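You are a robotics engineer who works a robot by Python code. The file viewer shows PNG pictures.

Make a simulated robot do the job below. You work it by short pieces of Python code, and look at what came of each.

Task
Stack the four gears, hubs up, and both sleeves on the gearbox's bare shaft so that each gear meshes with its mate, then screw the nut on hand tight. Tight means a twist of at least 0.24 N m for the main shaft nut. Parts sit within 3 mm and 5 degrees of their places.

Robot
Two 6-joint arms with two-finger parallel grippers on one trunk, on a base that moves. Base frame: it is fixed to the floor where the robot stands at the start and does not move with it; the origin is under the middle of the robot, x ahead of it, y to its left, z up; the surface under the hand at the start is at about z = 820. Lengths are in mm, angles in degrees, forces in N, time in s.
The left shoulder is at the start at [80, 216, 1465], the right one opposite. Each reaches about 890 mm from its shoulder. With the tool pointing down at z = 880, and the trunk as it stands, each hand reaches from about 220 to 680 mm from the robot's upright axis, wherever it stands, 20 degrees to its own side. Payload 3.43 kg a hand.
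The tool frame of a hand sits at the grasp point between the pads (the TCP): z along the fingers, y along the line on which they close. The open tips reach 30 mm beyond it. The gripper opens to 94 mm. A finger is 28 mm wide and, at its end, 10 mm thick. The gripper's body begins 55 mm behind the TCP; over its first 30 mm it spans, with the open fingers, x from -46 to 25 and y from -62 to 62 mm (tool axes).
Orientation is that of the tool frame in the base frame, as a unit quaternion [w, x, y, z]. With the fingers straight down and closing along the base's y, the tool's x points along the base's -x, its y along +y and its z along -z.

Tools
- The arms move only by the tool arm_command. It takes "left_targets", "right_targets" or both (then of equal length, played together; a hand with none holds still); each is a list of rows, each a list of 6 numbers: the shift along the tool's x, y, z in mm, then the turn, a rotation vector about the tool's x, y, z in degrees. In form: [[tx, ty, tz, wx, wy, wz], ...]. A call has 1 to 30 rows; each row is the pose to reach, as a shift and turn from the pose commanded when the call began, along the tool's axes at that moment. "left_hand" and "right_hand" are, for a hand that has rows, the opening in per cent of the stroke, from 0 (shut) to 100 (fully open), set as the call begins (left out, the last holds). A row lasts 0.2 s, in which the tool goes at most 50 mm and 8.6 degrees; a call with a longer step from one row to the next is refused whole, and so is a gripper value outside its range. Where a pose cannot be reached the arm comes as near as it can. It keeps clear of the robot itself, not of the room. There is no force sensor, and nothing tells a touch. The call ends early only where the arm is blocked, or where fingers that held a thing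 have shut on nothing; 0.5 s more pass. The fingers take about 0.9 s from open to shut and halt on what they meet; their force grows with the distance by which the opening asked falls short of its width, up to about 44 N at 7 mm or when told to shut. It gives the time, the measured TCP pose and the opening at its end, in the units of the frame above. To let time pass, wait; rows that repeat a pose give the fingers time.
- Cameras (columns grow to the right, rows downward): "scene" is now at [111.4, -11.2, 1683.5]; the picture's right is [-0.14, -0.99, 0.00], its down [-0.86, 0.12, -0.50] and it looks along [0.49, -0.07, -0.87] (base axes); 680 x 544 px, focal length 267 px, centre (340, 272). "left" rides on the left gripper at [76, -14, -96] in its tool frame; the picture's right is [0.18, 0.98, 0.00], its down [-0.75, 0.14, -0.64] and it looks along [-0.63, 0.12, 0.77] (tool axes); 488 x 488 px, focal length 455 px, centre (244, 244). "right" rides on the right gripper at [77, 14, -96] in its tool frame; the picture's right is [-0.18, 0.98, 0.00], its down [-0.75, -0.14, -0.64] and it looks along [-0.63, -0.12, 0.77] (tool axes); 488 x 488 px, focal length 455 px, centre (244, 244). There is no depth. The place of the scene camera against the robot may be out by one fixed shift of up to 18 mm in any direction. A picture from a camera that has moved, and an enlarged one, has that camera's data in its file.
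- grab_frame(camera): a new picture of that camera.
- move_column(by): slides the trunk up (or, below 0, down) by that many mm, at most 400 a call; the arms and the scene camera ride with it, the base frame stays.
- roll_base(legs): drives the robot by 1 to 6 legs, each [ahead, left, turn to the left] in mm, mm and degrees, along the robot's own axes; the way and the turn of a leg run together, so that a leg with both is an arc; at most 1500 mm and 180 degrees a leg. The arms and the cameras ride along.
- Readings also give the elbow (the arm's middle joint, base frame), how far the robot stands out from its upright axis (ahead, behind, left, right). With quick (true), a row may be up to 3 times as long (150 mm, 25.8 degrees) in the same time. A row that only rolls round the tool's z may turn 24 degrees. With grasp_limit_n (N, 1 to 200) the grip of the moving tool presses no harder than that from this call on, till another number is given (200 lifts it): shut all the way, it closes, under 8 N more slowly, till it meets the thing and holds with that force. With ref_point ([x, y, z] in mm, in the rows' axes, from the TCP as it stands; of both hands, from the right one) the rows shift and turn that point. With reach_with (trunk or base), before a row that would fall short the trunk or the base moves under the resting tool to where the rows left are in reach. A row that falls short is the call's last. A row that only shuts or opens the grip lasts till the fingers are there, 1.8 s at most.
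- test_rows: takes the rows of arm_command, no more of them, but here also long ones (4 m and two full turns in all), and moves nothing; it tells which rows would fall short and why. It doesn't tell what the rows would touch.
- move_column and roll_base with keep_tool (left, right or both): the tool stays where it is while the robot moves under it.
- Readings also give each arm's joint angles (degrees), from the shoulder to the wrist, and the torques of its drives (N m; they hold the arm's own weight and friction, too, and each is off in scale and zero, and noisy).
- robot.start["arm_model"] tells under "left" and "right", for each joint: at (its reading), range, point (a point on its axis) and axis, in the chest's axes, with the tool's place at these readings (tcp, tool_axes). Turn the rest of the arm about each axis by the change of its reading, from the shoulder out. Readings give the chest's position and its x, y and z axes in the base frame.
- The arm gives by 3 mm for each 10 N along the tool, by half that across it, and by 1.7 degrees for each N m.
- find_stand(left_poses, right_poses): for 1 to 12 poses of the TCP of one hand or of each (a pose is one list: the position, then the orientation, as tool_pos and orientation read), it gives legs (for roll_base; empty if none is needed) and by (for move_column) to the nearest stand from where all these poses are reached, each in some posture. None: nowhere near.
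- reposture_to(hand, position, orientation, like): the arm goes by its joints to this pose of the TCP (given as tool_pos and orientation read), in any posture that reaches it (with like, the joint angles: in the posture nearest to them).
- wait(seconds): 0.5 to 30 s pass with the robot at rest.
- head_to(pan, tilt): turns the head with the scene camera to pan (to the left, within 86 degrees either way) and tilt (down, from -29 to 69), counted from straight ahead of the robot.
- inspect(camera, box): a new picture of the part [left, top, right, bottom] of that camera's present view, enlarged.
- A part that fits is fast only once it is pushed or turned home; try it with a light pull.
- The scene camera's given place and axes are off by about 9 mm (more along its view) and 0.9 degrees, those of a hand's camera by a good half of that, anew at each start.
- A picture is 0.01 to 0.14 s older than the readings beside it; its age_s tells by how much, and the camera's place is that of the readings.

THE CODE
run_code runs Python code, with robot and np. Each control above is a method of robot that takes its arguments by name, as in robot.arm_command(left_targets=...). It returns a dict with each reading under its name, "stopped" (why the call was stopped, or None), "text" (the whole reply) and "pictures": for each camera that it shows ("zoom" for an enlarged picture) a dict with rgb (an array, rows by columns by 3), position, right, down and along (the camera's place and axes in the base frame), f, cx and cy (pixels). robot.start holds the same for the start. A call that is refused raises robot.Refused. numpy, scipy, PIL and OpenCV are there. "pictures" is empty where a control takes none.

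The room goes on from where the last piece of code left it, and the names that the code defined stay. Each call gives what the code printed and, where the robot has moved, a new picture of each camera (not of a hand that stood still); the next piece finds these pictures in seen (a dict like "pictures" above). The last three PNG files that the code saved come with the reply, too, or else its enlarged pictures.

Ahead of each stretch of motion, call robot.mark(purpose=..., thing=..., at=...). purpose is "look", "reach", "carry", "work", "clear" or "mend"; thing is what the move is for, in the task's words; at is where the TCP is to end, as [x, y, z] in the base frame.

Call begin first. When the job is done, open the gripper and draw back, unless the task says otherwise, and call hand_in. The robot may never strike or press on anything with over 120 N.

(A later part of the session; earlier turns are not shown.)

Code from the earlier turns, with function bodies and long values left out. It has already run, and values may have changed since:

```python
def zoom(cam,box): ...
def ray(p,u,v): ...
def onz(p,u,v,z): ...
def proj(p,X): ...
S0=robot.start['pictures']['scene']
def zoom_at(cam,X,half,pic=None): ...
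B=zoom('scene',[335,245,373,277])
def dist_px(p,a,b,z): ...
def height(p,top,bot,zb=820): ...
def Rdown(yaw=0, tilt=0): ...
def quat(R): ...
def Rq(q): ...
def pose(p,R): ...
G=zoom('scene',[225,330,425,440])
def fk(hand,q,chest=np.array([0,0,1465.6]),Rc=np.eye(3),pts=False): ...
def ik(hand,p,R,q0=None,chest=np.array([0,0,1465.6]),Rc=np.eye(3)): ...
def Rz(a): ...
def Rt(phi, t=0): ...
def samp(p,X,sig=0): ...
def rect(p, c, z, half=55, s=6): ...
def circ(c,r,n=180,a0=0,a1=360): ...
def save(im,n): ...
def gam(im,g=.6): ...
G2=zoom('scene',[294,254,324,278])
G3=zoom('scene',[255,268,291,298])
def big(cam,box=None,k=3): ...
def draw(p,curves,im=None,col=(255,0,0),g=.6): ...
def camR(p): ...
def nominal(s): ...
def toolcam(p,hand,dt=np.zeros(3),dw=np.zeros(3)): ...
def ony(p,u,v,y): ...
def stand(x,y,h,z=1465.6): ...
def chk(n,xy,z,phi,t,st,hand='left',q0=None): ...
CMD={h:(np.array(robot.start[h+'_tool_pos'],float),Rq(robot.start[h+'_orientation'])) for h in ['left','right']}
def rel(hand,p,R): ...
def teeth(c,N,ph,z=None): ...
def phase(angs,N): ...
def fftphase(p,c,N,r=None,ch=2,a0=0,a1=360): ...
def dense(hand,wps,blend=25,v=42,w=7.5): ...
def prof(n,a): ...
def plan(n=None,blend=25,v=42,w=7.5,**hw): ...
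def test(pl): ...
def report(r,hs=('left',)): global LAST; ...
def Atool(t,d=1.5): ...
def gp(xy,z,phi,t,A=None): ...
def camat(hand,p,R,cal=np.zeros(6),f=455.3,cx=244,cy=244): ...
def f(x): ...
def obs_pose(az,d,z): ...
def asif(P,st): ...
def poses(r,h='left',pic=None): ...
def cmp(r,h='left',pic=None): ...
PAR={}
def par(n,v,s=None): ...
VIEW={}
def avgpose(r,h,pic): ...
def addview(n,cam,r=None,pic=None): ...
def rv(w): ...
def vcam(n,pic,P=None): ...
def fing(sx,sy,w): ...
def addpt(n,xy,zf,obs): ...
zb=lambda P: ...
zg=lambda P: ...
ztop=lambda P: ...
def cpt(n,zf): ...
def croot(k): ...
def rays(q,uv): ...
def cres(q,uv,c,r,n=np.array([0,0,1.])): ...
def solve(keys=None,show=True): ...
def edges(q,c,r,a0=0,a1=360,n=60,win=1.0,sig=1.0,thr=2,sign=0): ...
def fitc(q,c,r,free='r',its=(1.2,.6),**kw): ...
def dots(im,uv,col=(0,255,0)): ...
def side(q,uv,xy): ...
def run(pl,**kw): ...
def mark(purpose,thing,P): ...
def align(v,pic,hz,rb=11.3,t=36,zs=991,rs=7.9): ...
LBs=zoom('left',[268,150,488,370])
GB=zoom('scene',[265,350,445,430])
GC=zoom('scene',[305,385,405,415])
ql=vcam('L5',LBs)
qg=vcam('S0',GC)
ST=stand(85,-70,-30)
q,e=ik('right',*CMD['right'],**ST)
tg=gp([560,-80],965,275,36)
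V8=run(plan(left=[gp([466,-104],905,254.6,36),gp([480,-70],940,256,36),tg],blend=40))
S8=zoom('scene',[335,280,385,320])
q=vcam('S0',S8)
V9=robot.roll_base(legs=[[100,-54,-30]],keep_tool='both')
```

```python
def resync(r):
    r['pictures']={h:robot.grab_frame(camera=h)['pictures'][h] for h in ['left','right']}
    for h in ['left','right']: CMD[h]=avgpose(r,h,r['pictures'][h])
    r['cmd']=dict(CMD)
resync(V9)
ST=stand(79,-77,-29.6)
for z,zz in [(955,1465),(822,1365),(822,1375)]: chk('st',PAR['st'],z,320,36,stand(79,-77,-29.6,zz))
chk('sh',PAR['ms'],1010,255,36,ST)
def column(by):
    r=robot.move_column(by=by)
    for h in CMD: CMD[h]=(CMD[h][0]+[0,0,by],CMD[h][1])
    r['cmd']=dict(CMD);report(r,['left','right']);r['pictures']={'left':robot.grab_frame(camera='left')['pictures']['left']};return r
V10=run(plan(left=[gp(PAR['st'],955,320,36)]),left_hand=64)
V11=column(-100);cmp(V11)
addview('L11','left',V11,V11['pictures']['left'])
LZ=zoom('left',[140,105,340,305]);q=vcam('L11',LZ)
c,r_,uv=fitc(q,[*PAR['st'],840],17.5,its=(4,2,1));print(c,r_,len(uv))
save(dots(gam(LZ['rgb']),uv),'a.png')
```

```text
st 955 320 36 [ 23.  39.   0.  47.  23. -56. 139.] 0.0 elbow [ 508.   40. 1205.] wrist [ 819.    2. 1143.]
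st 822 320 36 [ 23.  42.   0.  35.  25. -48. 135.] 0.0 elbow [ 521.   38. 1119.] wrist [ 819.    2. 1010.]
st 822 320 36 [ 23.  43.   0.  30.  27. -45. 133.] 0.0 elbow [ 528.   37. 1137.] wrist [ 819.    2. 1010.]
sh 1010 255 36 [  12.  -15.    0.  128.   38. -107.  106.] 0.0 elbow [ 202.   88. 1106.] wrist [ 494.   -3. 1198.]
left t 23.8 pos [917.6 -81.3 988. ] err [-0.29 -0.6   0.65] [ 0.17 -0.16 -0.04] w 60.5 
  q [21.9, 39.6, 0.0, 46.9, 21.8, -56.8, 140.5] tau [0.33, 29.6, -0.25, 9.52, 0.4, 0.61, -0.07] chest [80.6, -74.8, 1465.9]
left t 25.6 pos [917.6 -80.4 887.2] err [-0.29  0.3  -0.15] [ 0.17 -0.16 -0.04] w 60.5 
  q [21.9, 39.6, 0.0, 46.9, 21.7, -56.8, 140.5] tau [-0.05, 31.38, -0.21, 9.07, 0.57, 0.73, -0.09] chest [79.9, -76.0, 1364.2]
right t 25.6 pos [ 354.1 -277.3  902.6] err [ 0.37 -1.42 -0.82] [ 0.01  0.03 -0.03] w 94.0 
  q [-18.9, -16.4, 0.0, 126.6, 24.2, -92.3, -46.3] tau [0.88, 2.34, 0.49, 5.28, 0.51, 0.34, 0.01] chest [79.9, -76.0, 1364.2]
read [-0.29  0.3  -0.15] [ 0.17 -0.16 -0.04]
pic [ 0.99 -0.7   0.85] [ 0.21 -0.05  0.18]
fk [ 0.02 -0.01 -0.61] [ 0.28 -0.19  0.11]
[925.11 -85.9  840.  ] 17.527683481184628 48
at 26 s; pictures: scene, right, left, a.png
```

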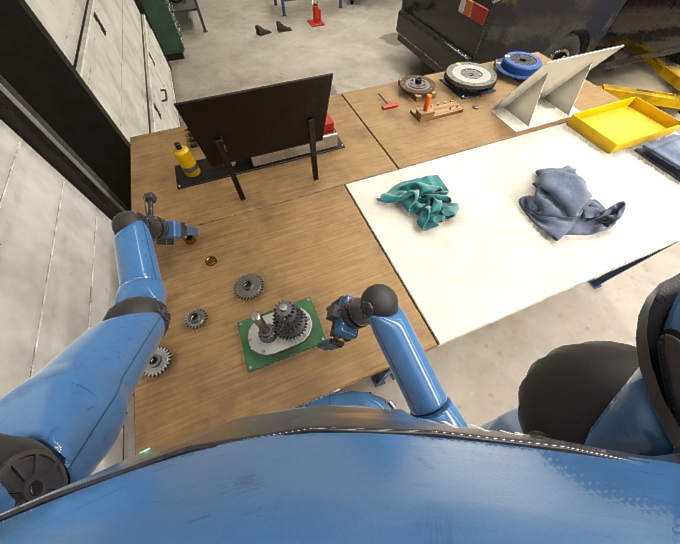

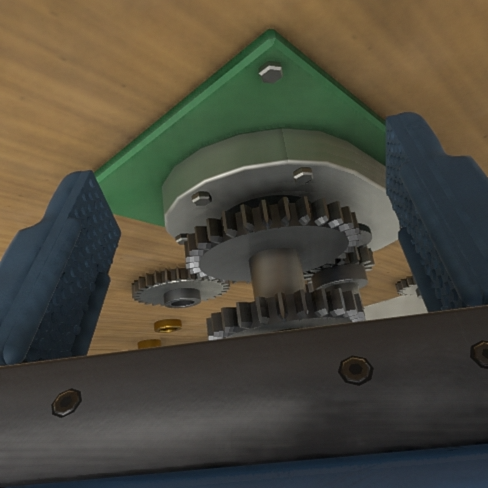

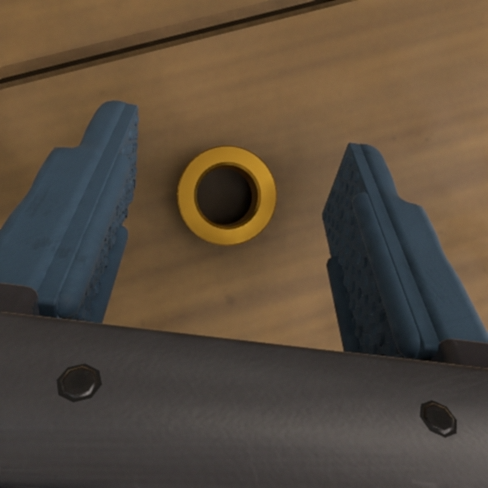

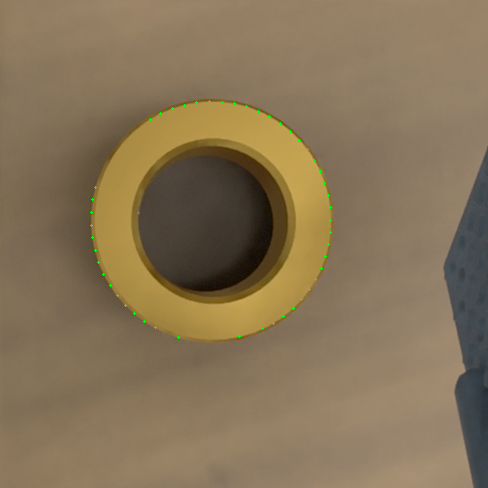

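```python
NV=[20]
def look(r,box=(140,105,340,305)):
    NV[0]+=1;n='L%d'%NV[0];addview(n,'left',r,r['pictures']['left']);z=zoom('left',box);return n,z,vcam(n,z)
def Aw(n,t=36): p,R=VIEW[n][1:];return p+R@Atool(t)
RLow=zoom('right',[280,200,400,320]);save(gam(RLow['rgb'])[::-1,::-1],'b.png')
tg=gp([924.4,-85.5],825,320,36)
r=run(plan(left=[tg],v=20));n,z,q=look(r)
c,r_,uv=fitc(q,[925,-86,840],17.5,its=(3,1.5,.7));d=c-Aw(n);print(c,r_,len(uv),d)
if len(uv)>30 and np.linalg.norm(d[:2])<2.5:
    r=run({'left':[tg]},left_hand=0);n,z,q=look(r)
    c,r_,uv=fitc(q,[925,-86,840],12,its=(2,1,.5));print(c,r_,len(uv),c-Aw(n));ZG=z
save(dots(gam(z['rgb']),uv),'a.png')
```

```text
left t 26.7 pos [917.1 -81.1 855.9] err [-1.16 -0.75 -1.45] [ 0.17 -0.16 -0.04] w 60.5 
  q [21.9, 42.0, 0.0, 36.6, 24.1, -49.6, 136.6] tau [0.01, 30.34, -0.16, 9.45, 0.48, 0.57, -0.05] chest [80.2, -76.1, 1364.1]
[924.6  -87.14 840.  ] 17.318092177110916 52 [ 0.76 -0.5  16.26]
left t 28.6 pos [917.4 -80.6 856.1] err [-0.86 -0.25 -1.25] [ 0.25  0.08 -0.02] w 34.6 
  q [22.0, 42.2, 0.0, 36.5, 24.1, -49.7, 136.6] tau [-0.05, 32.29, -0.21, 9.15, 0.55, 0.75, -0.07] chest [80.3, -76.1, 1364.1]
[925.05 -86.03 840.  ] 12.022102542033291 60 [ 0.85 -0.53 16.52]
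at 29 s; pictures: scene, left, b.png, a.png
```

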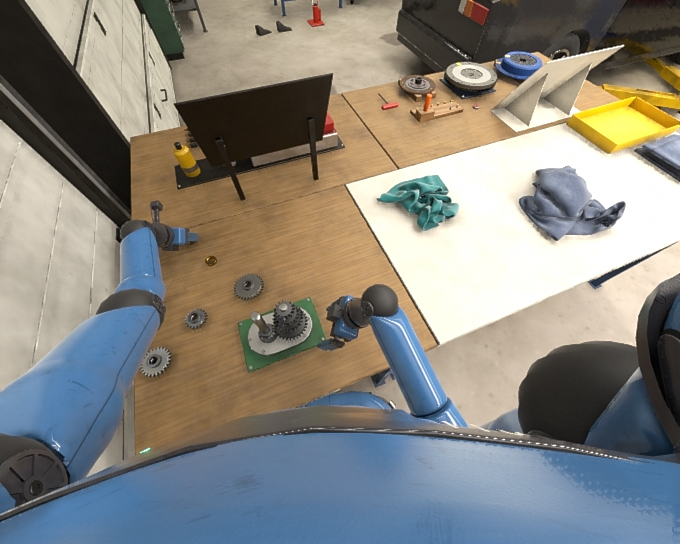

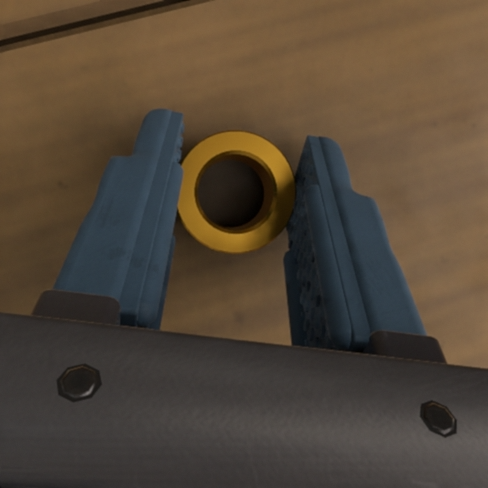

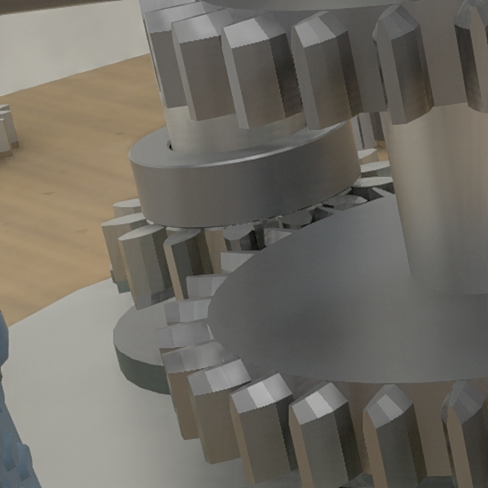

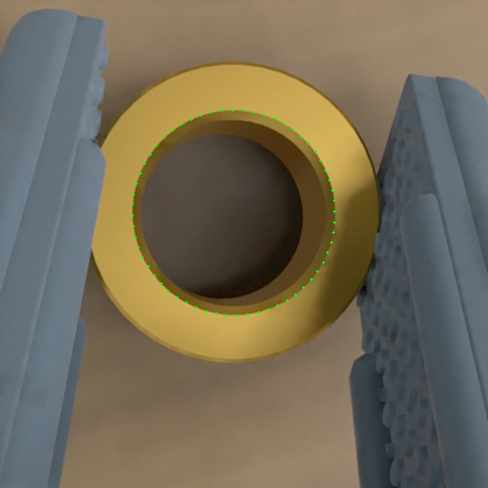

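```python
XY=np.array([458.6,-134.4]);tg=gp(XY,1002,255,36)
mark('carry','tall sleeve',gp(XY,884,255,36))
column(100)
r=run(plan(left=[gp([540,-115],1016,263,36),tg],blend=50));cmp(r);n,z,q=look(r)
c,c2=align(n,z,16,12.0)
```

```text
left t 30.4 pos [919.1 -80.6 955.5] err [ 0.84 -0.25 -1.85] [ 0.25  0.08 -0.02] w 34.6 
  q [22.0, 42.0, 0.0, 36.7, 24.0, -49.9, 136.7] tau [-0.12, 31.74, -0.17, 9.78, 0.46, 0.62, -0.03] chest [81.1, -77.4, 1464.4]
right t 30.4 pos [ 354.2 -276.5 1001.7] err [ 0.47 -0.62 -1.72] [0.12 0.07 0.  ] w 94.0 
  q [-18.9, -16.4, 0.0, 126.4, 24.2, -92.2, -46.4] tau [0.0, 3.07, 0.42, 5.57, 0.41, 0.18, 0.07] chest [81.1, -77.4, 1464.4]
left t 33.6 pos [ 459.5 -124.1 1030.7] err [-1.17  2.56 -3.65] [ 0.28 -0.1   0.07] w 34.6 
  q [10.4, -15.0, 0.0, 128.4, 37.4, -106.6, 107.3] tau [-0.55, 6.97, -0.13, 8.96, 0.99, 0.37, -0.03] chest [80.7, -77.3, 1464.4]
read [-1.17  2.56 -3.65] [ 0.28 -0.1   0.07]
pic [-1.03  0.46 -3.89] [ 0.28 -0.1  -0.05]
fk [-1.24  0.71 -3.74] [ 0.31 -0.01 -0.1 ]
A [ 457.56 -132.73  998.19] part [ 457.42 -133.77 1014.19] 12.066664795729238 60 shaft [ 459.03 -135.6   991.  ] 7.999742360024934 60 move by [ 1.61 -1.84]
at 34 s; pictures: scene, right, left, a.png
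```

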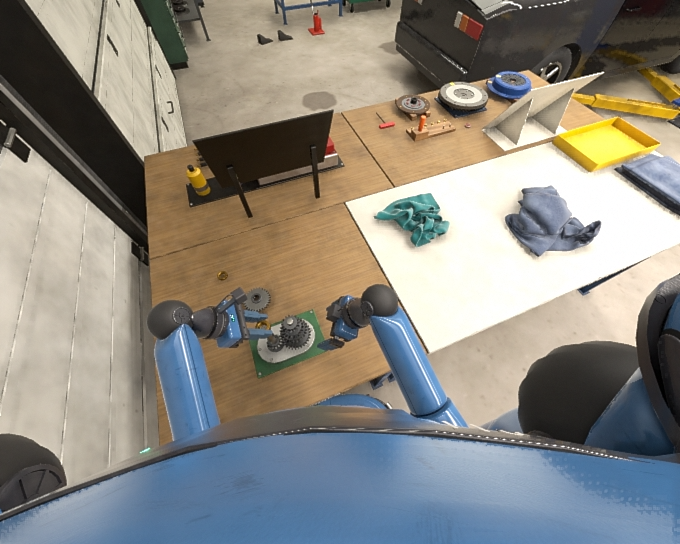

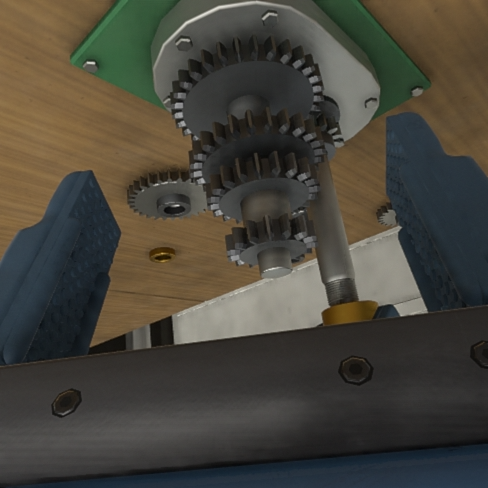

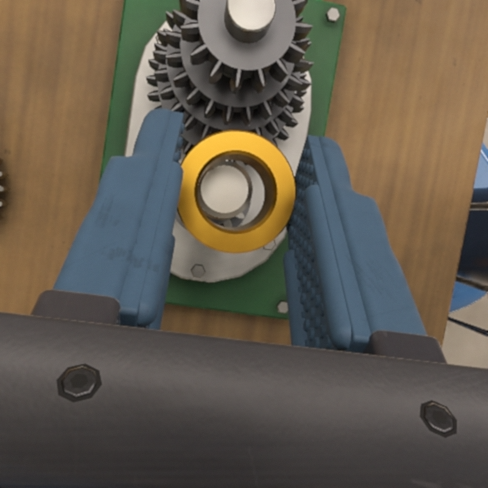

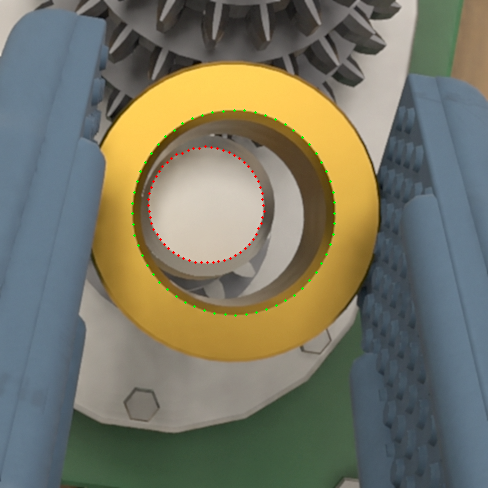

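```python
CMD['left']=(CMD['left'][0]+[-1.05,1.55,-3.5],CMD['left'][1])
XY=np.array([459.0,-134.5])
rows=[gp(XY,z,255,36) for z in [998,995,990,983,973,960,945,929,914,901,891,885.5,883.5]]
r=run({'left':rows});cmp(r);n,z,q=look(r);print(Aw(n))
R7=zoom('right',[270,70,410,210]);save(gam(R7['rgb'])[::-1,::-1],'c.png')
S7=zoom('scene',[250,310,310,358]);save(gam(S7['rgb']),'b.png')
```

```text
left t 36.5 pos [ 460.6 -127.1  917.9] err [-0.47 -0.34  2.05] [ 0.25 -0.13 -0.01] w 34.6 
  q [10.0, -16.7, 0.0, 109.3, 35.5, -89.5, 95.2] tau [-0.41, 6.26, -0.16, 7.83, 1.2, 0.57, -0.1] chest [79.6, -76.4, 1464.4]
read [-0.47 -0.34  2.05] [ 0.25 -0.13 -0.01]
pic [ 0.92 -2.22  2.72] [ 0.33 -0.07 -0.06]
fk [-0.76 -0.84  1.95] [ 0.34 -0.1  -0.03]
[ 459.27 -135.61  885.84]
at 37 s; pictures: scene, left, c.png, b.png
```

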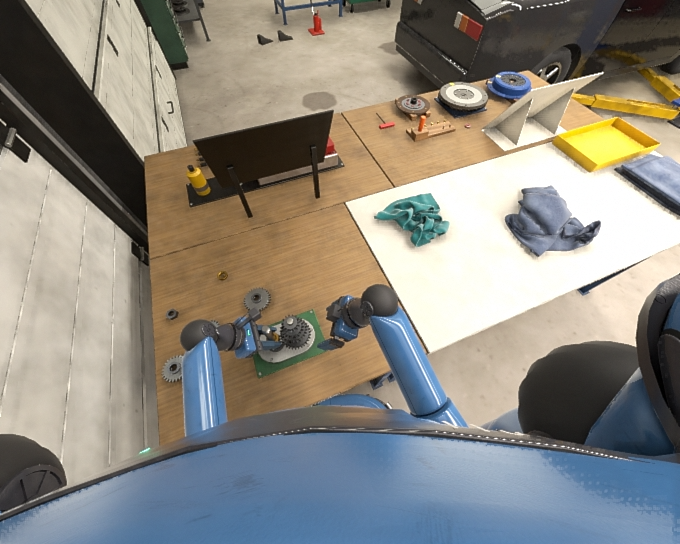

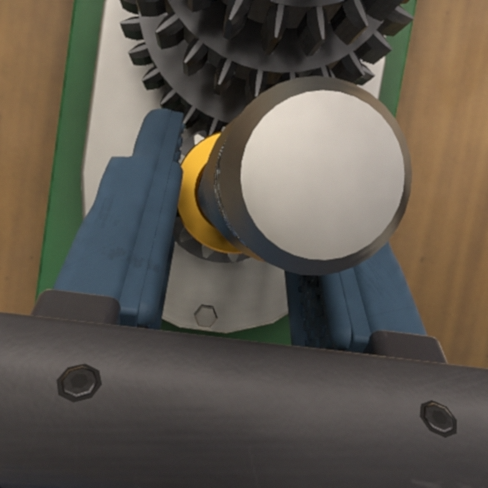

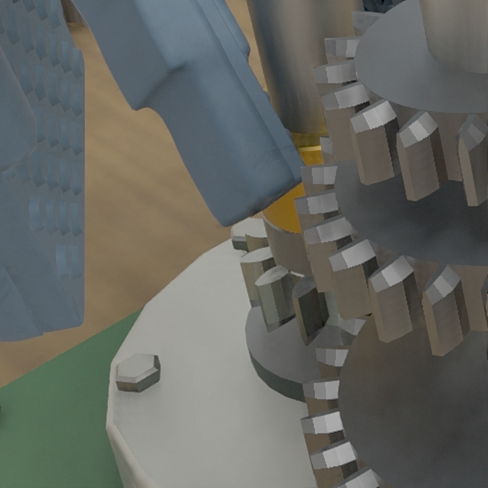

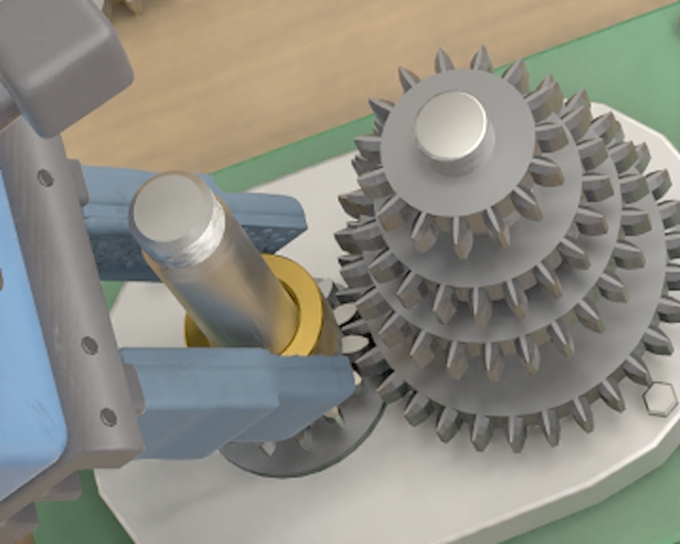

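```python
def pickphi(ph,N,near=262,place=254.5):
    p=360/N; rot=(254.5+p/2-ph); phi=place-rot; return phi+p*np.round((near-phi)/p)
GP={}
for nme,p,N in [('g2',G2,19),('g3',G3,24),('g4',B,29)]:
    q=vcam('S0',p);c,r_,uv=fitc(q,[*PAR[nme]-[1.5,0],842],17.4,its=(2,1,.5));ph=fftphase(q,[*c[:2],832],N)[0];GP[nme]=(c,ph,N);print(nme,c,ph,pickphi(ph,N))
phi=pickphi(GP['g2'][1],19)
mark('clear','tall sleeve',gp([478,-75],935,255,36))
run({'left':[CMD['left']]},left_hand=60)
mark('reach','19-tooth gear',gp([635.8,11.5],833,phi,36))
r=run(plan(left=[gp([467,-104],915,255,36),gp([490,-65],930,256,36),gp([620,5],885,phi,36),gp([635.8,11.5],858,phi,36)],blend=40));cmp(r)
n,z,q=look(r,(120,85,360,325));c,r_,uv=fitc(q,[635.8,11.5,842],11.3,its=(3,1.5,.6));print(Aw(n),c,r_,len(uv),fftphase(q,[*c[:2],832],19))
save(dots(gam(z['rgb']),uv),'a.png')
S7=zoom('scene',[250,310,310,358]);save(gam(S7['rgb']),'b.png')
```

```text
g2 [634.58  11.15 842.  ] 6.720742918035927 262.51021660224643
g3 [582.64 144.22 842.  ] 0.3345471035884035 262.8345471035884
g4 [ 636.34 -160.88  842.  ] -2.5799945223014835 264.3165572018365
left t 37.3 pos [ 461.2 -128.9  916.3] err [ 0.13 -2.14  0.45] [ 0.25 -0.13 -0.01] w 57.1 
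  q [9.8, -16.6, 0.0, 109.0, 35.6, -89.2, 95.2] tau [0.09, 5.34, -0.15, 9.15, 0.84, 0.07, -0.05] chest [79.2, -77.2, 1464.2]
left t 39.6 pos [637.   17.9 891. ] err [ 0.16 -1.54  0.65] [-0.08 -0.17 -0.13] w 57.1 
  q [39.0, 8.1, 0.0, 78.8, 34.5, -97.3, 74.3] tau [-0.45, 15.98, -0.12, 8.69, 0.72, -0.02, -0.03] chest [79.9, -76.7, 1463.8]
read [ 0.16 -1.54  0.65] [-0.08 -0.17 -0.13]
pic [ 0.31 -2.29  1.57] [ 0.07 -0.1   0.01]
fk [ 0.72 -1.13  0.28] [ 0.04 -0.07 -0.05]
[636.1    9.58 859.11] [636.4   10.02 842.  ] 11.26113080303774 57 (np.float64(6.517517012260166), np.float64(28.908418710349455))
at 40 s; pictures: scene, left, a.png, b.png
```

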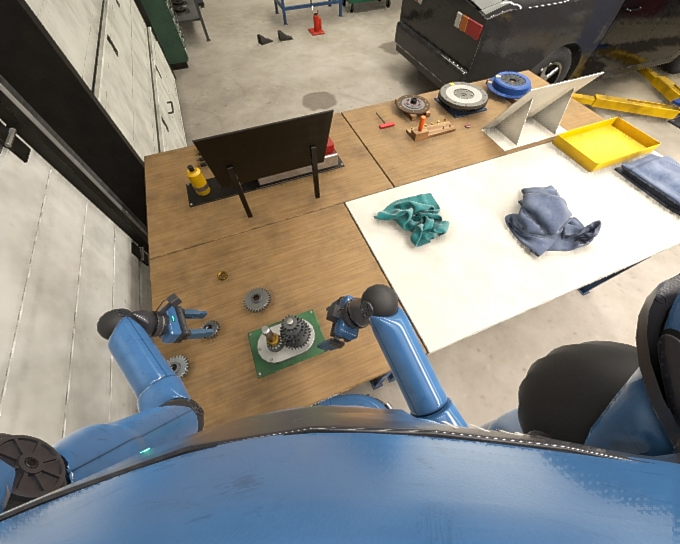

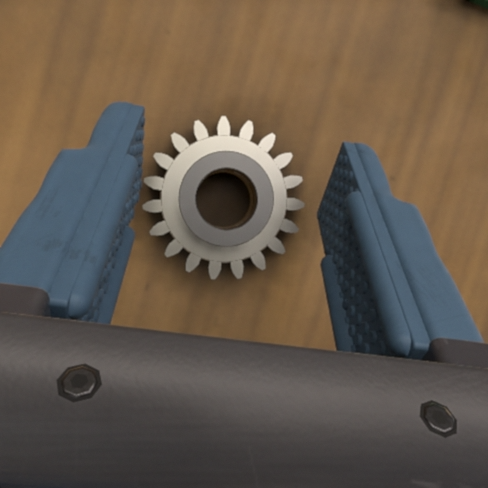

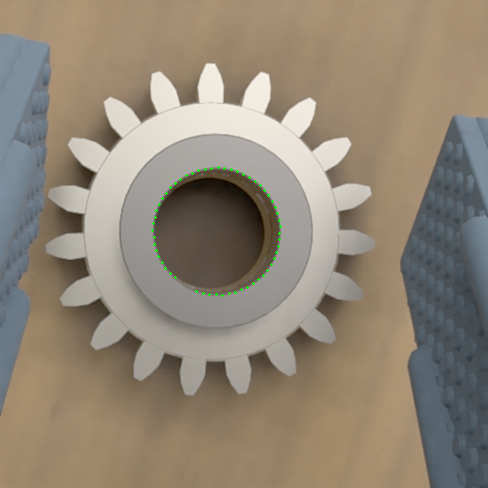

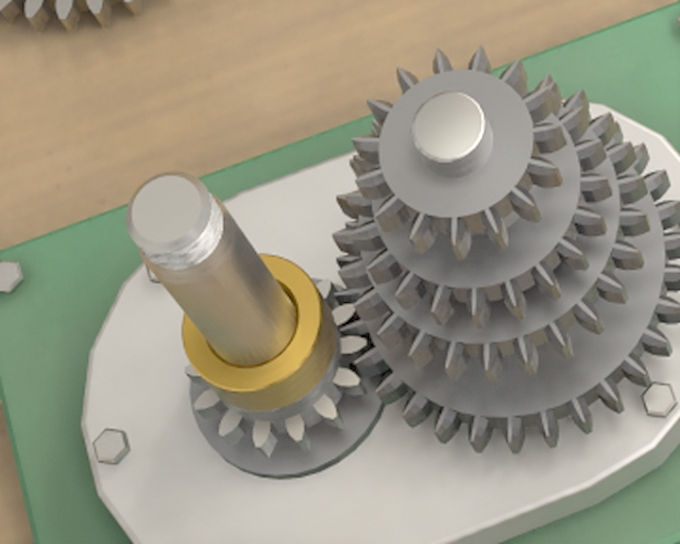

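```python
CMD['left']=(CMD['left'][0]+[0.2,-1.5,1.0],CMD['left'][1])
cr,_,uv=fitc(q,[*c[:2],832],24.75,free='z',its=(1,.5),n=120);print('root',cr,len(uv))
def Acmd(t=36): return CMD['left'][0]+CMD['left'][1]@Atool(t)
def grasp(xy,z,phi,ztop,rb,lim=None,t=36):
    tg=gp(xy,z,phi,t)
    r=run(plan(left=[tg],v=20));n,zz,q=look(r,(120,85,360,325))
    c,r_,uv=fitc(q,[*Aw(n,t)[:2],ztop],rb,its=(3,1.5,.6));d=c-Aw(n,t);print(c,r_,len(uv),d)
    if len(uv)>30 and np.linalg.norm(d[:2])<2.2 and abs(r_-rb)<.5:
        r=run({'left':[tg]},left_hand=0,**({'grasp_limit_n':lim} if lim else {}));n,zz,q=look(r,(120,85,360,325))
        c,r_,uv=fitc(q,c,rb,its=(2,1,.5));print(c,r_,len(uv),c-Aw(n,t))
    else: print('NOT CLOSED')
    save(dots(gam(zz['rgb']),uv),'a.png');return r,n,zz,q,c
xy=(Acmd()+c-Aw(n))[:2];print(xy)
r,n,z,q,c=grasp(xy,832.6,phi,842,11.3);ZG=z
cr,_,uv=fitc(q,[*c[:2],832],24.75,free='z',its=(1,.5),n=120);print('root',cr-Aw(n),len(uv))
```

```text
root [636.11  10.07 827.64] 82
[636.3   10.44]
left t 40.4 pos [638.3  18.7 865.7] err [0.96 0.32 0.75] [-0.08 -0.17 -0.13] w 57.1 
  q [39.0, 9.2, 0.0, 72.7, 34.2, -93.2, 71.4] tau [0.14, 16.04, -0.22, 8.58, 0.74, -0.12, -0.04] chest [80.1, -76.7, 1463.5]
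[636.88  10.7  842.  ] 11.285381832485179 58 [-1.03  0.16  8.79]
left t 42.5 pos [638.7  18.2 866.1] err [ 1.36 -0.18  1.15] [-0.   -0.1  -0.15] w 34.8 
  q [38.9, 9.1, 0.0, 73.0, 34.2, -93.3, 71.6] tau [-0.29, 17.23, -0.2, 8.93, 1.09, -0.28, -0.04] chest [80.2, -76.7, 1463.5]
[638.03  10.17 842.  ] 11.3950717128334 56 [0.05 0.15 8.05]
root [-0.18  0.31 -3.9 ] 69
at 43 s; pictures: scene, left, a.png
```

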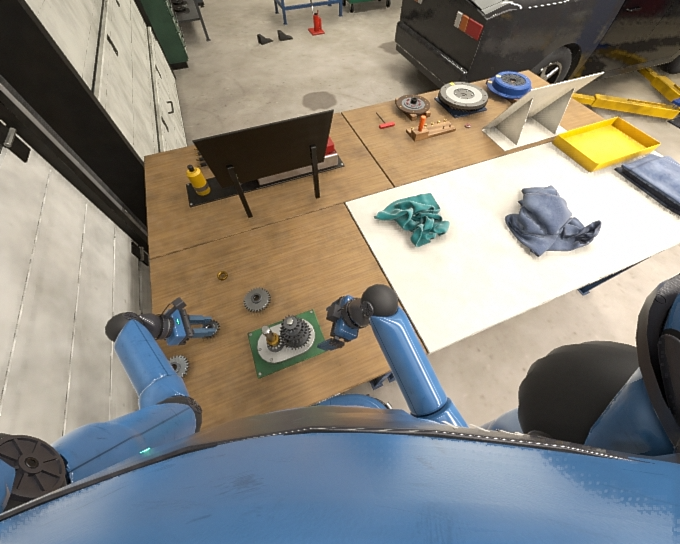

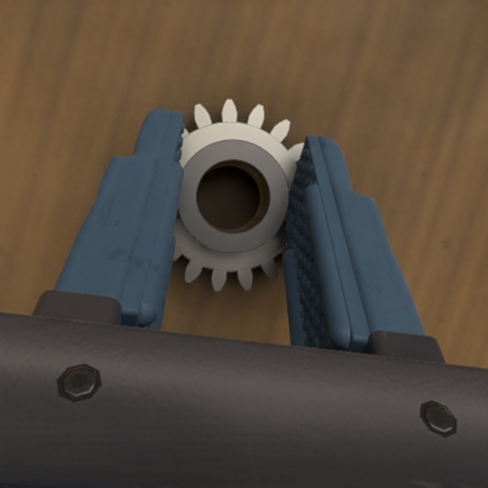

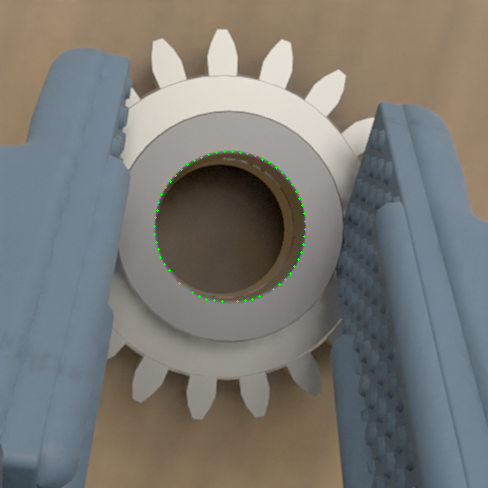

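```python
XY=np.array([458.9,-135.4]);tg=gp(XY,1013,254.7,36)
mark('carry','19-tooth gear',gp(XY,914,254.7,36))
r=run(plan(left=[gp([630,6],872,phi,36),gp([505,-95],1024,256,36),tg],blend=50));cmp(r);n,z,q=look(r,(120,85,360,325))
c,c2=align(n,z,9.2)
def meshcheck(n,z,c,N):
    q=vcam(n,z);p=360/N
    ph=fftphase(q,c-[0,0,10],N,a0=254.5-1.5*p,a1=254.5+1.5*p);print('gap at',254.5+((ph[0]+p/2-254.5+p/2)%p-p/2),ph[1])
    L=zoom('left',[150,0,330,180]);q=vcam(n,L);cc,rc_,uv=fitc(q,[*PAR['cs'],967],18.7,its=(2,1,.5))
    save(draw(q,[teeth([*cc[:2],zz+2],M,74.65) for zz,M in zip(PAR['zc'][1:],[25,20,15])]+[teeth(c-[0,0,10],N,ph[0])]),'b.png')
    save(np.hstack([gam(ZG['rgb']),gam(z['rgb'])]),'c.png')
meshcheck(n,z,c,19)
```

```text
left t 45.4 pos [ 462.2 -129.  1046.8] err [ 1.19 -1.33  1.45] [ 0.41 -0.09 -0.08] w 34.8 
  q [9.6, -13.3, 0.0, 130.0, 37.8, -108.9, 109.8] tau [-0.11, 8.01, -0.18, 9.12, 1.03, 0.44, -0.08] chest [79.8, -76.8, 1463.5]
read [ 1.19 -1.33  1.45] [ 0.41 -0.09 -0.08]
pic [ 0.87 -2.18  1.74] [ 0.46 -0.1  -0.02]
fk [ 0.77 -2.25  0.07] [ 0.42 -0.08 -0.01]
A [ 459.97 -136.9  1014.53] part [ 460.13 -136.79 1023.73] 11.356965897117048 49 shaft [ 458.5  -135.03  991.  ] 8.029156136071935 60 move by [-1.62  1.75]
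gap at 254.5297462651194 45.58015969062357
at 45 s; pictures: scene, left, a.png, b.png, c.png
```

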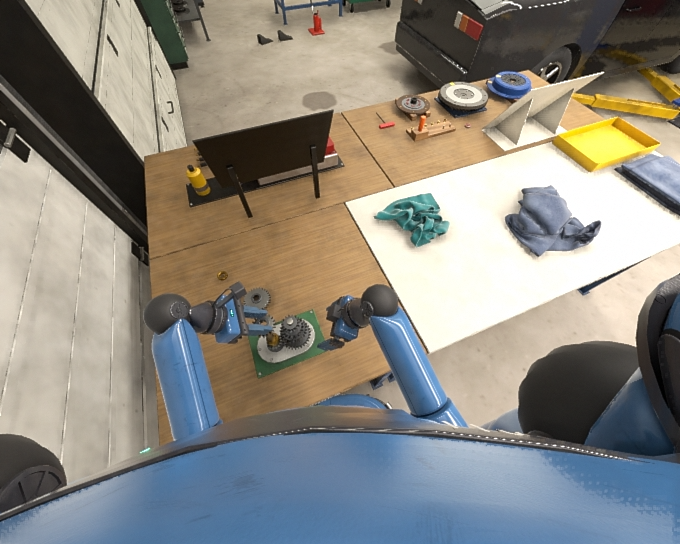

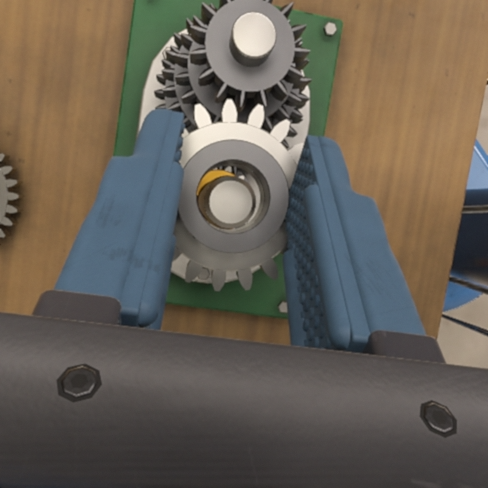

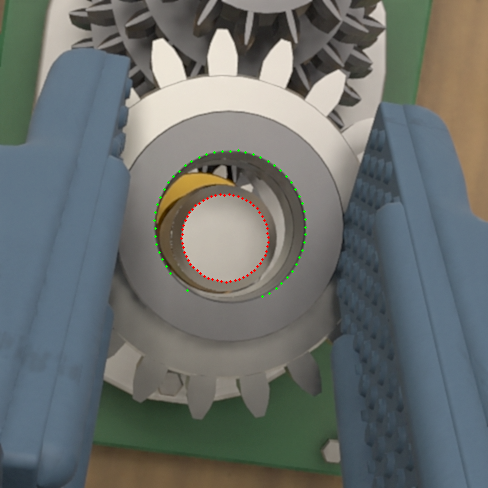

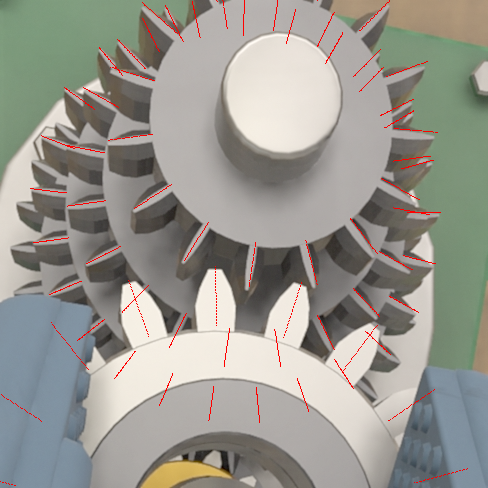

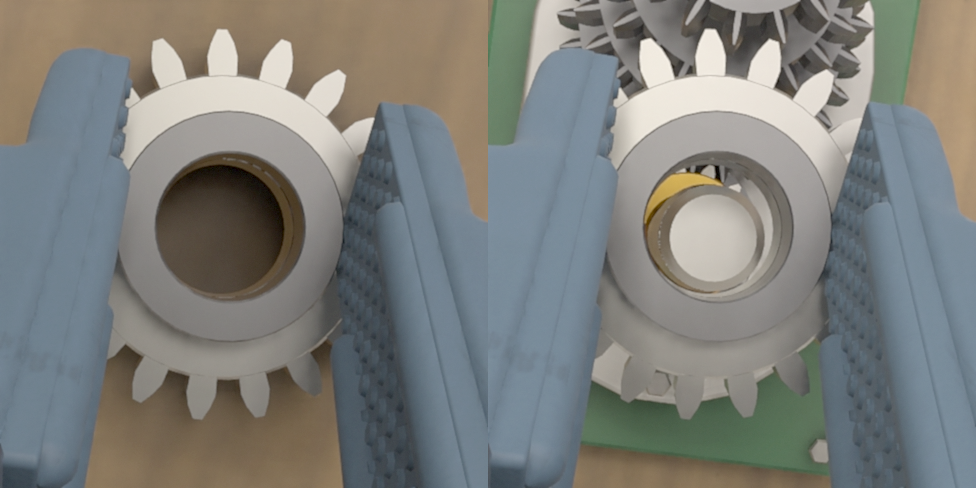

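```python
CMD['left']=(CMD['left'][0]+[1.0,-1.5,1.2],CMD['left'][1])
XY=np.array([458.6,-135.3])
rows=[gp(XY,z,254.7,36) for z in [1011,1006,1001,994,985,973,959,946,936,929,923,918,914.5,913]]
r=run({'left':rows});cmp(r);n,z,q=look(r);print(Aw(n));save(gam(z['rgb']),'a.png')
R7=zoom('right',[270,90,410,230]);save(gam(R7['rgb'])[::-1,::-1],'c.png')
S7=zoom('scene',[250,310,310,358]);save(gam(S7['rgb']),'b.png')
```

```text
left t 48.5 pos [ 459.  -127.   946.2] err [-1.71  0.57  0.85] [ 0.06 -0.23 -0.1 ] w 34.8 
  q [10.3, -16.8, 0.0, 114.5, 35.9, -93.8, 97.6] tau [0.93, 3.27, -0.12, 6.88, -0.07, -0.25, -0.1] chest [78.4, -76.3, 1465.0]
read [-1.71  0.57  0.85] [ 0.06 -0.23 -0.1 ]
pic [-0.16 -0.06  1.68] [ 0.19 -0.18  0.01]
fk [-1.34  1.04  2.16] [ 0.07 -0.2  -0.02]
[ 457.77 -134.97  914.24]
at 49 s; pictures: scene, left, a.png, c.png, b.png
```

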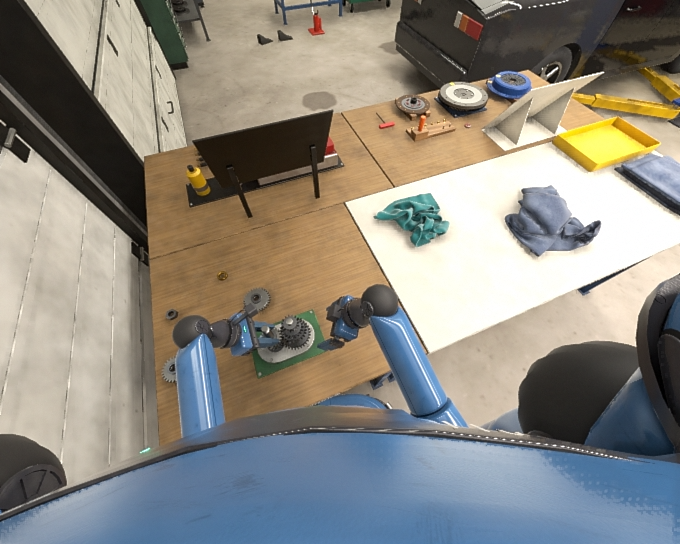

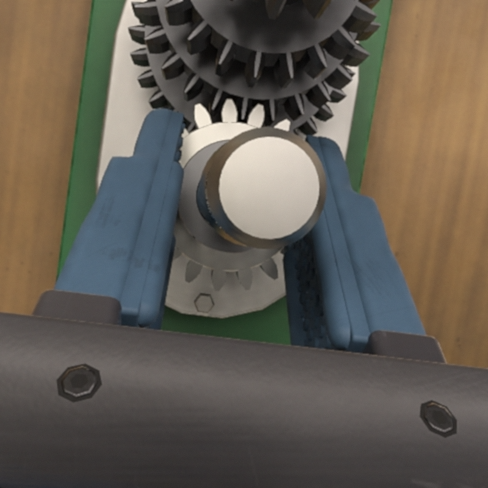

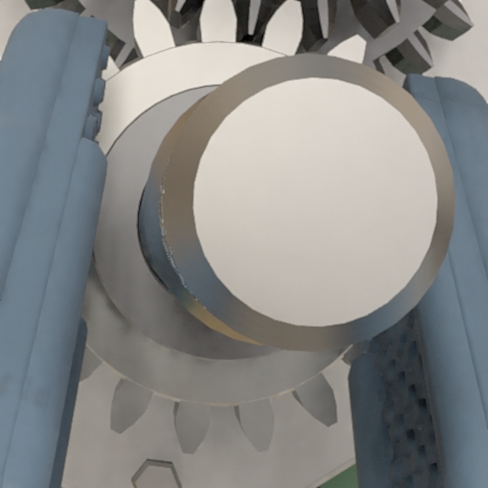

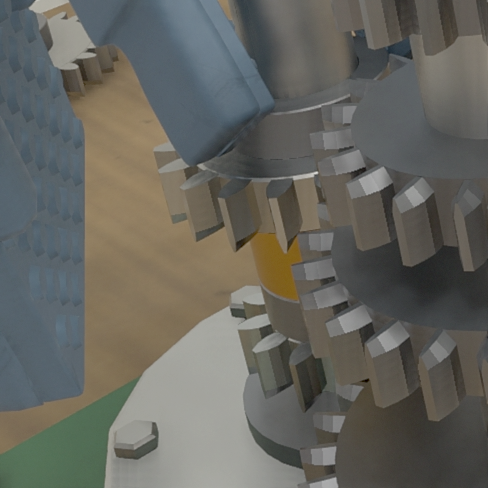

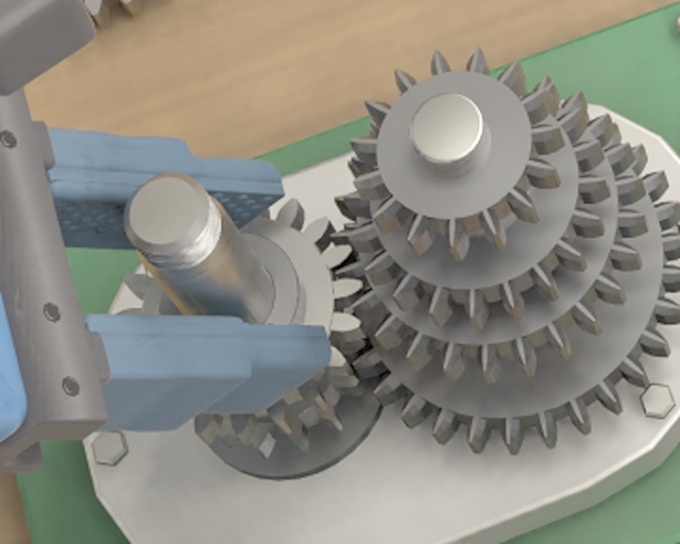

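```python
qs=vcam('S0',S0)
for uv in [(245,408),(255,375),(268,230),(278,205)]: X=onz(qs,*uv,0);print('wall foot lateral',X[1]*.966+X[0]*.259)
phi=pickphi(GP['g3'][1],24,293);xy=np.array([584.4,144.2])
pl=plan(left=[gp([467,-104],942,255,36),gp([488,-55],950,260,36),gp([575,125],883,phi-2,36),gp(xy,858,phi,36)],blend=40);test(pl)
print([round(float((p-R[:,2]*205)@[.259,.966,0])) for p,R in pl['left']])
mark('clear','19-tooth gear',gp([478,-75],948,255,36))
run({'left':[CMD['left']]},left_hand=60)
mark('reach','24-tooth gear',gp(xy,833,phi,36))
r=run(pl);cmp(r)
n,z,q=look(r,(100,65,380,345));c,r_,uv=fitc(q,[*xy,842],11.3,its=(3,1.5,.6));print(Aw(n),c,r_,len(uv),fftphase(q,[*c[:2],832],24))
save(dots(gam(z['rgb']),uv),'a.png')
S7=zoom('scene',[250,310,310,358]);save(gam(S7['rgb']),'b.png')
```

```text
wall foot lateral 531.9071166014105
wall foot lateral 525.8691443128655
wall foot lateral 732.4816403903613
wall foot lateral 718.3809943047753
11 rows: every row is in reach
[124, 147, 181, 216, 249, 281, 312, 342, 370, 387, 392]
left t 49.5 pos [ 458.8 -126.3  943.8] err [-1.91  1.27 -1.55] [-0.01 -0.14 -0.12] w 56.4 
  q [10.3, -16.9, 0.0, 114.3, 35.9, -93.6, 97.5] tau [-0.34, 4.59, -0.2, 9.17, 0.82, 0.21, -0.04] chest [79.0, -76.2, 1465.0]
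left t 52.2 pos [580.8 153.4 890.3] err [-0.49  1.82 -0.05] [0.09 0.02 0.16] w 56.4 
  q [64.0, -2.4, 0.0, 91.1, 35.3, -95.6, 79.8] tau [-0.52, 10.86, -0.19, 8.72, 0.75, 0.06, -0.03] chest [79.2, -76.6, 1465.0]
read [-0.49  1.82 -0.05] [0.09 0.02 0.16]
pic [0.7  0.91 1.58] [ 0.03 -0.03  0.18]
fk [-0.04  0.95  1.07] [ 0.12 -0.07  0.08]
[584.53 145.61 858.76] [585.   145.21 842.  ] 11.308724591623244 60 (np.float64(0.18081944321455012), np.float64(22.996845690304603))
at 52 s; pictures: scene, left, a.png, b.png
```

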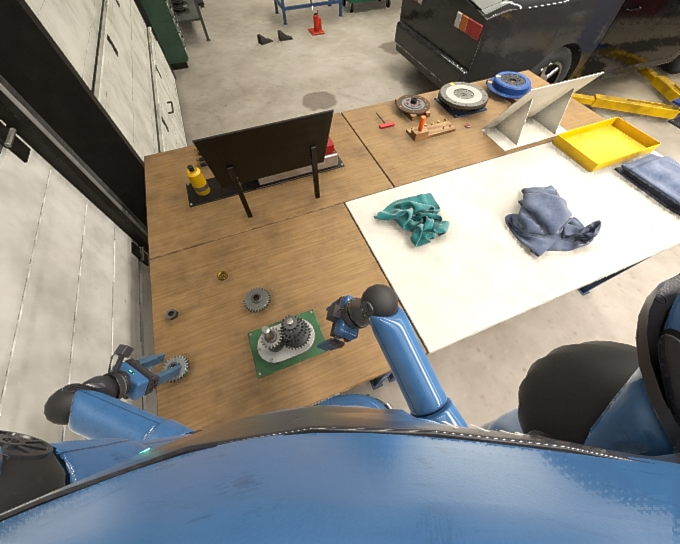

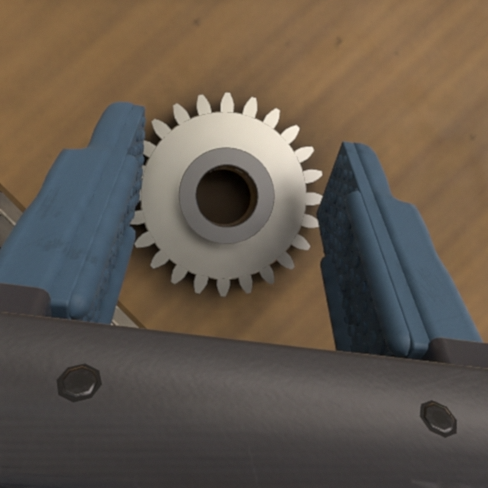

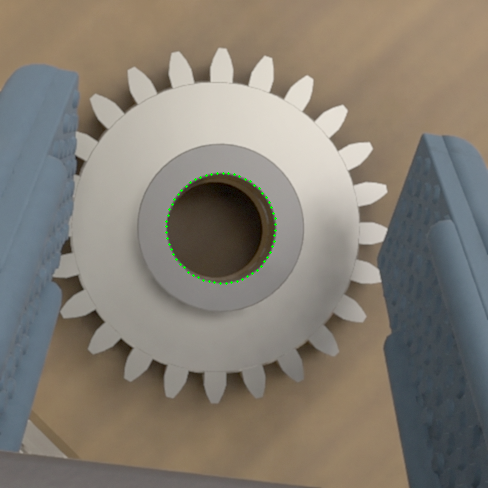

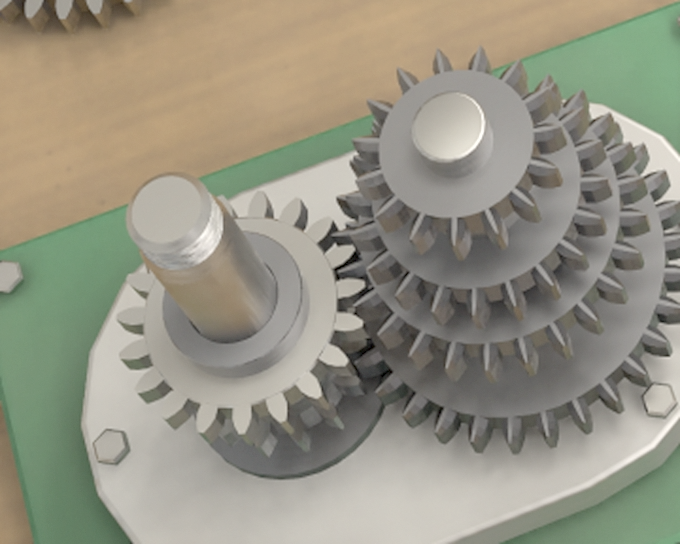

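```python
xy=(Acmd()+c-Aw(n))[:2]+[-.3,.1]
r,n,z,q,c=grasp(xy,832.3,phi,842,11.3,lim=34);ZG=z
if 32<r['left_width']<36:
    XY=np.array([458.8,-135.8]);tg=gp(XY,1013,254.7,36)
    mark('carry','24-tooth gear',gp(XY,935,254.7,36))
    r=run(plan(left=[gp([580,135],868,phi,36),gp([482,-72],1024,258,36),tg],blend=50));cmp(r);n,z,q=look(r,(120,85,360,325))
    c,c2=align(n,z,9.5);meshcheck(n,z,c,24)
```

```text
left t 53.0 pos [582.5 152.3 864.6] err [ 1.03  1.02 -0.05] [-0.05 -0.05 -0.  ] w 56.4 
  q [64.0, -1.8, 0.0, 85.7, 35.1, -91.7, 77.0] tau [-0.31, 11.1, -0.14, 8.68, 0.75, -0.02, -0.02] chest [79.3, -76.3, 1465.0]
[586.18 144.4  842.  ] 11.303639009651166 58 [ 0.83 -0.2   9.59]
left t 55.1 pos [582.4 152.1 864.6] err [ 0.93  0.82 -0.05] [ 0.36 -0.02  0.11] w 34.7 
  q [64.0, -1.8, 0.0, 85.8, 35.1, -91.6, 77.1] tau [0.37, 11.95, -0.24, 7.53, 0.66, -0.04, -0.09] chest [79.3, -76.2, 1465.0]
[585.63 144.01 842.  ] 11.295367881712245 58 [ 0.35 -0.51  9.62]
left t 58.0 pos [ 460.1 -127.7 1043.8] err [-0.81  0.37 -1.55] [ 0.36 -0.09  0.19] w 34.7 
  q [10.0, -13.9, 0.0, 130.2, 37.8, -108.7, 109.4] tau [0.22, 7.52, -0.25, 9.47, 1.29, 0.57, -0.07] chest [81.8, -76.5, 1464.0]
read [-0.81  0.37 -1.55] [ 0.36 -0.09  0.19]
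pic [-0.2   0.99 -0.76] [0.33 0.01 0.21]
fk [ 0.83  0.9  -1.04] [ 0.39 -0.05  0.18]
A [ 458.34 -134.93 1011.8 ] part [ 458.32 -135.56 1021.3 ] 11.354614144788579 52 shaft [ 458.59 -135.31  991.  ] 7.9705286480815145 60 move by [0.27 0.25]
gap at 254.84902617513762 16.73814060095508
at 58 s; pictures: scene, left, a.png, b.png, c.png
```

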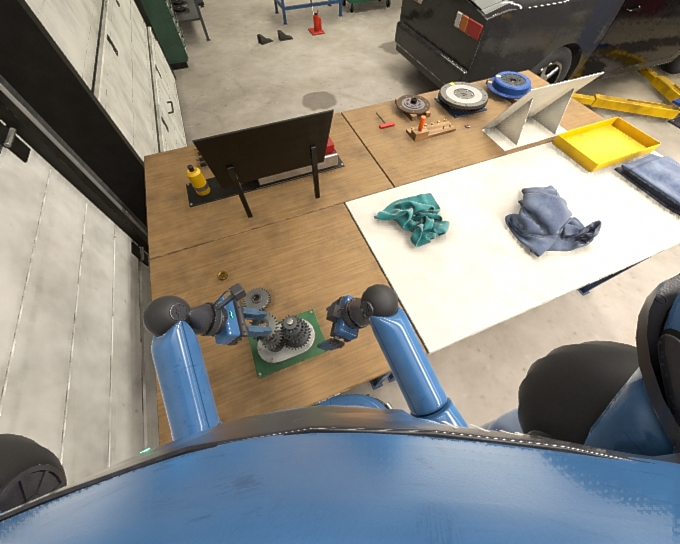

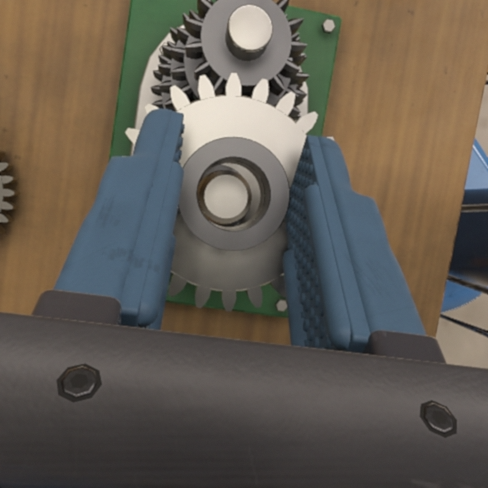

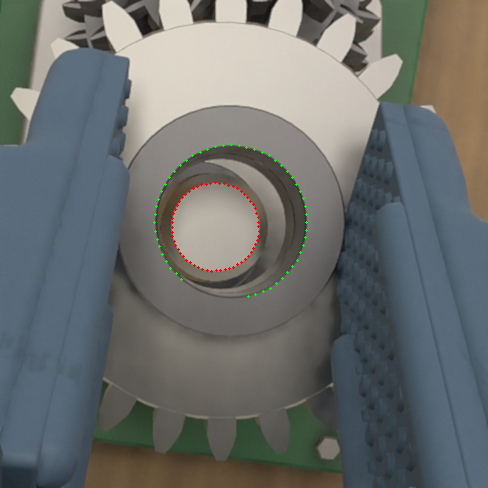

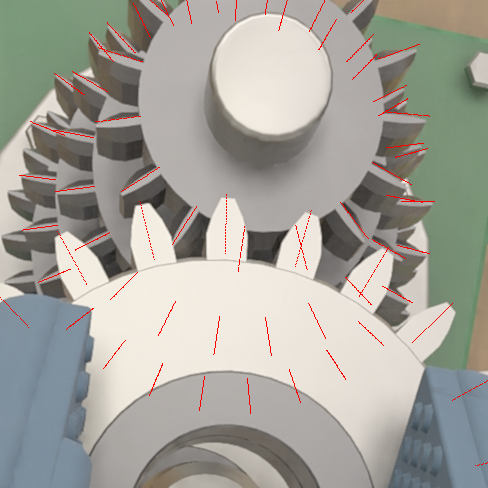

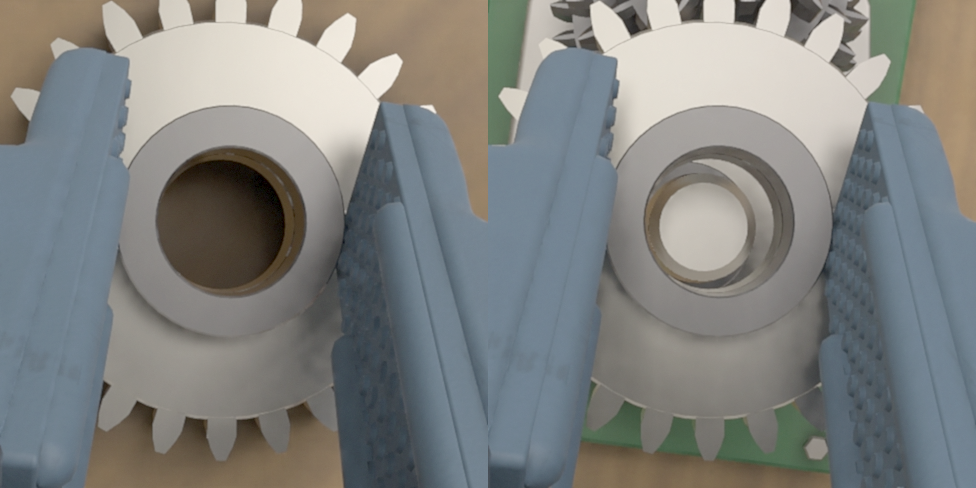

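```python
XY=np.array([459.0,-135.6])
rows=[gp(XY,z,254.5,36) for z in [1011,1006,1000,992,983,973,963,954,947,941,937,935.5]]
r=run({'left':rows});cmp(r);n,z,q=look(r,(130,20,350,240));print(Aw(n));save(gam(z['rgb']),'a.png')
R7=zoom('right',[270,110,410,250]);save(gam(R7['rgb'])[::-1,::-1],'c.png')
S7=zoom('scene',[250,310,310,358]);save(gam(S7['rgb']),'b.png')
```

```text
left t 60.6 pos [ 459.8 -128.   967.5] err [-1.34 -0.12 -0.35] [ 0.31 -0.08 -0.14] w 34.7 
  q [10.1, -16.4, 0.0, 118.2, 36.0, -97.3, 99.9] tau [0.56, 4.77, -0.16, 7.81, 0.62, 0.3, -0.06] chest [81.3, -76.5, 1464.1]
read [-1.34 -0.12 -0.35] [ 0.31 -0.08 -0.14]
pic [-0.49 -0.73  1.53] [ 0.22  0.03 -0.07]
fk [1.17 0.35 0.77] [ 0.2  -0.18 -0.19]
[ 458.08 -135.87  936.05]
at 61 s; pictures: scene, left, a.png, c.png, b.png
```

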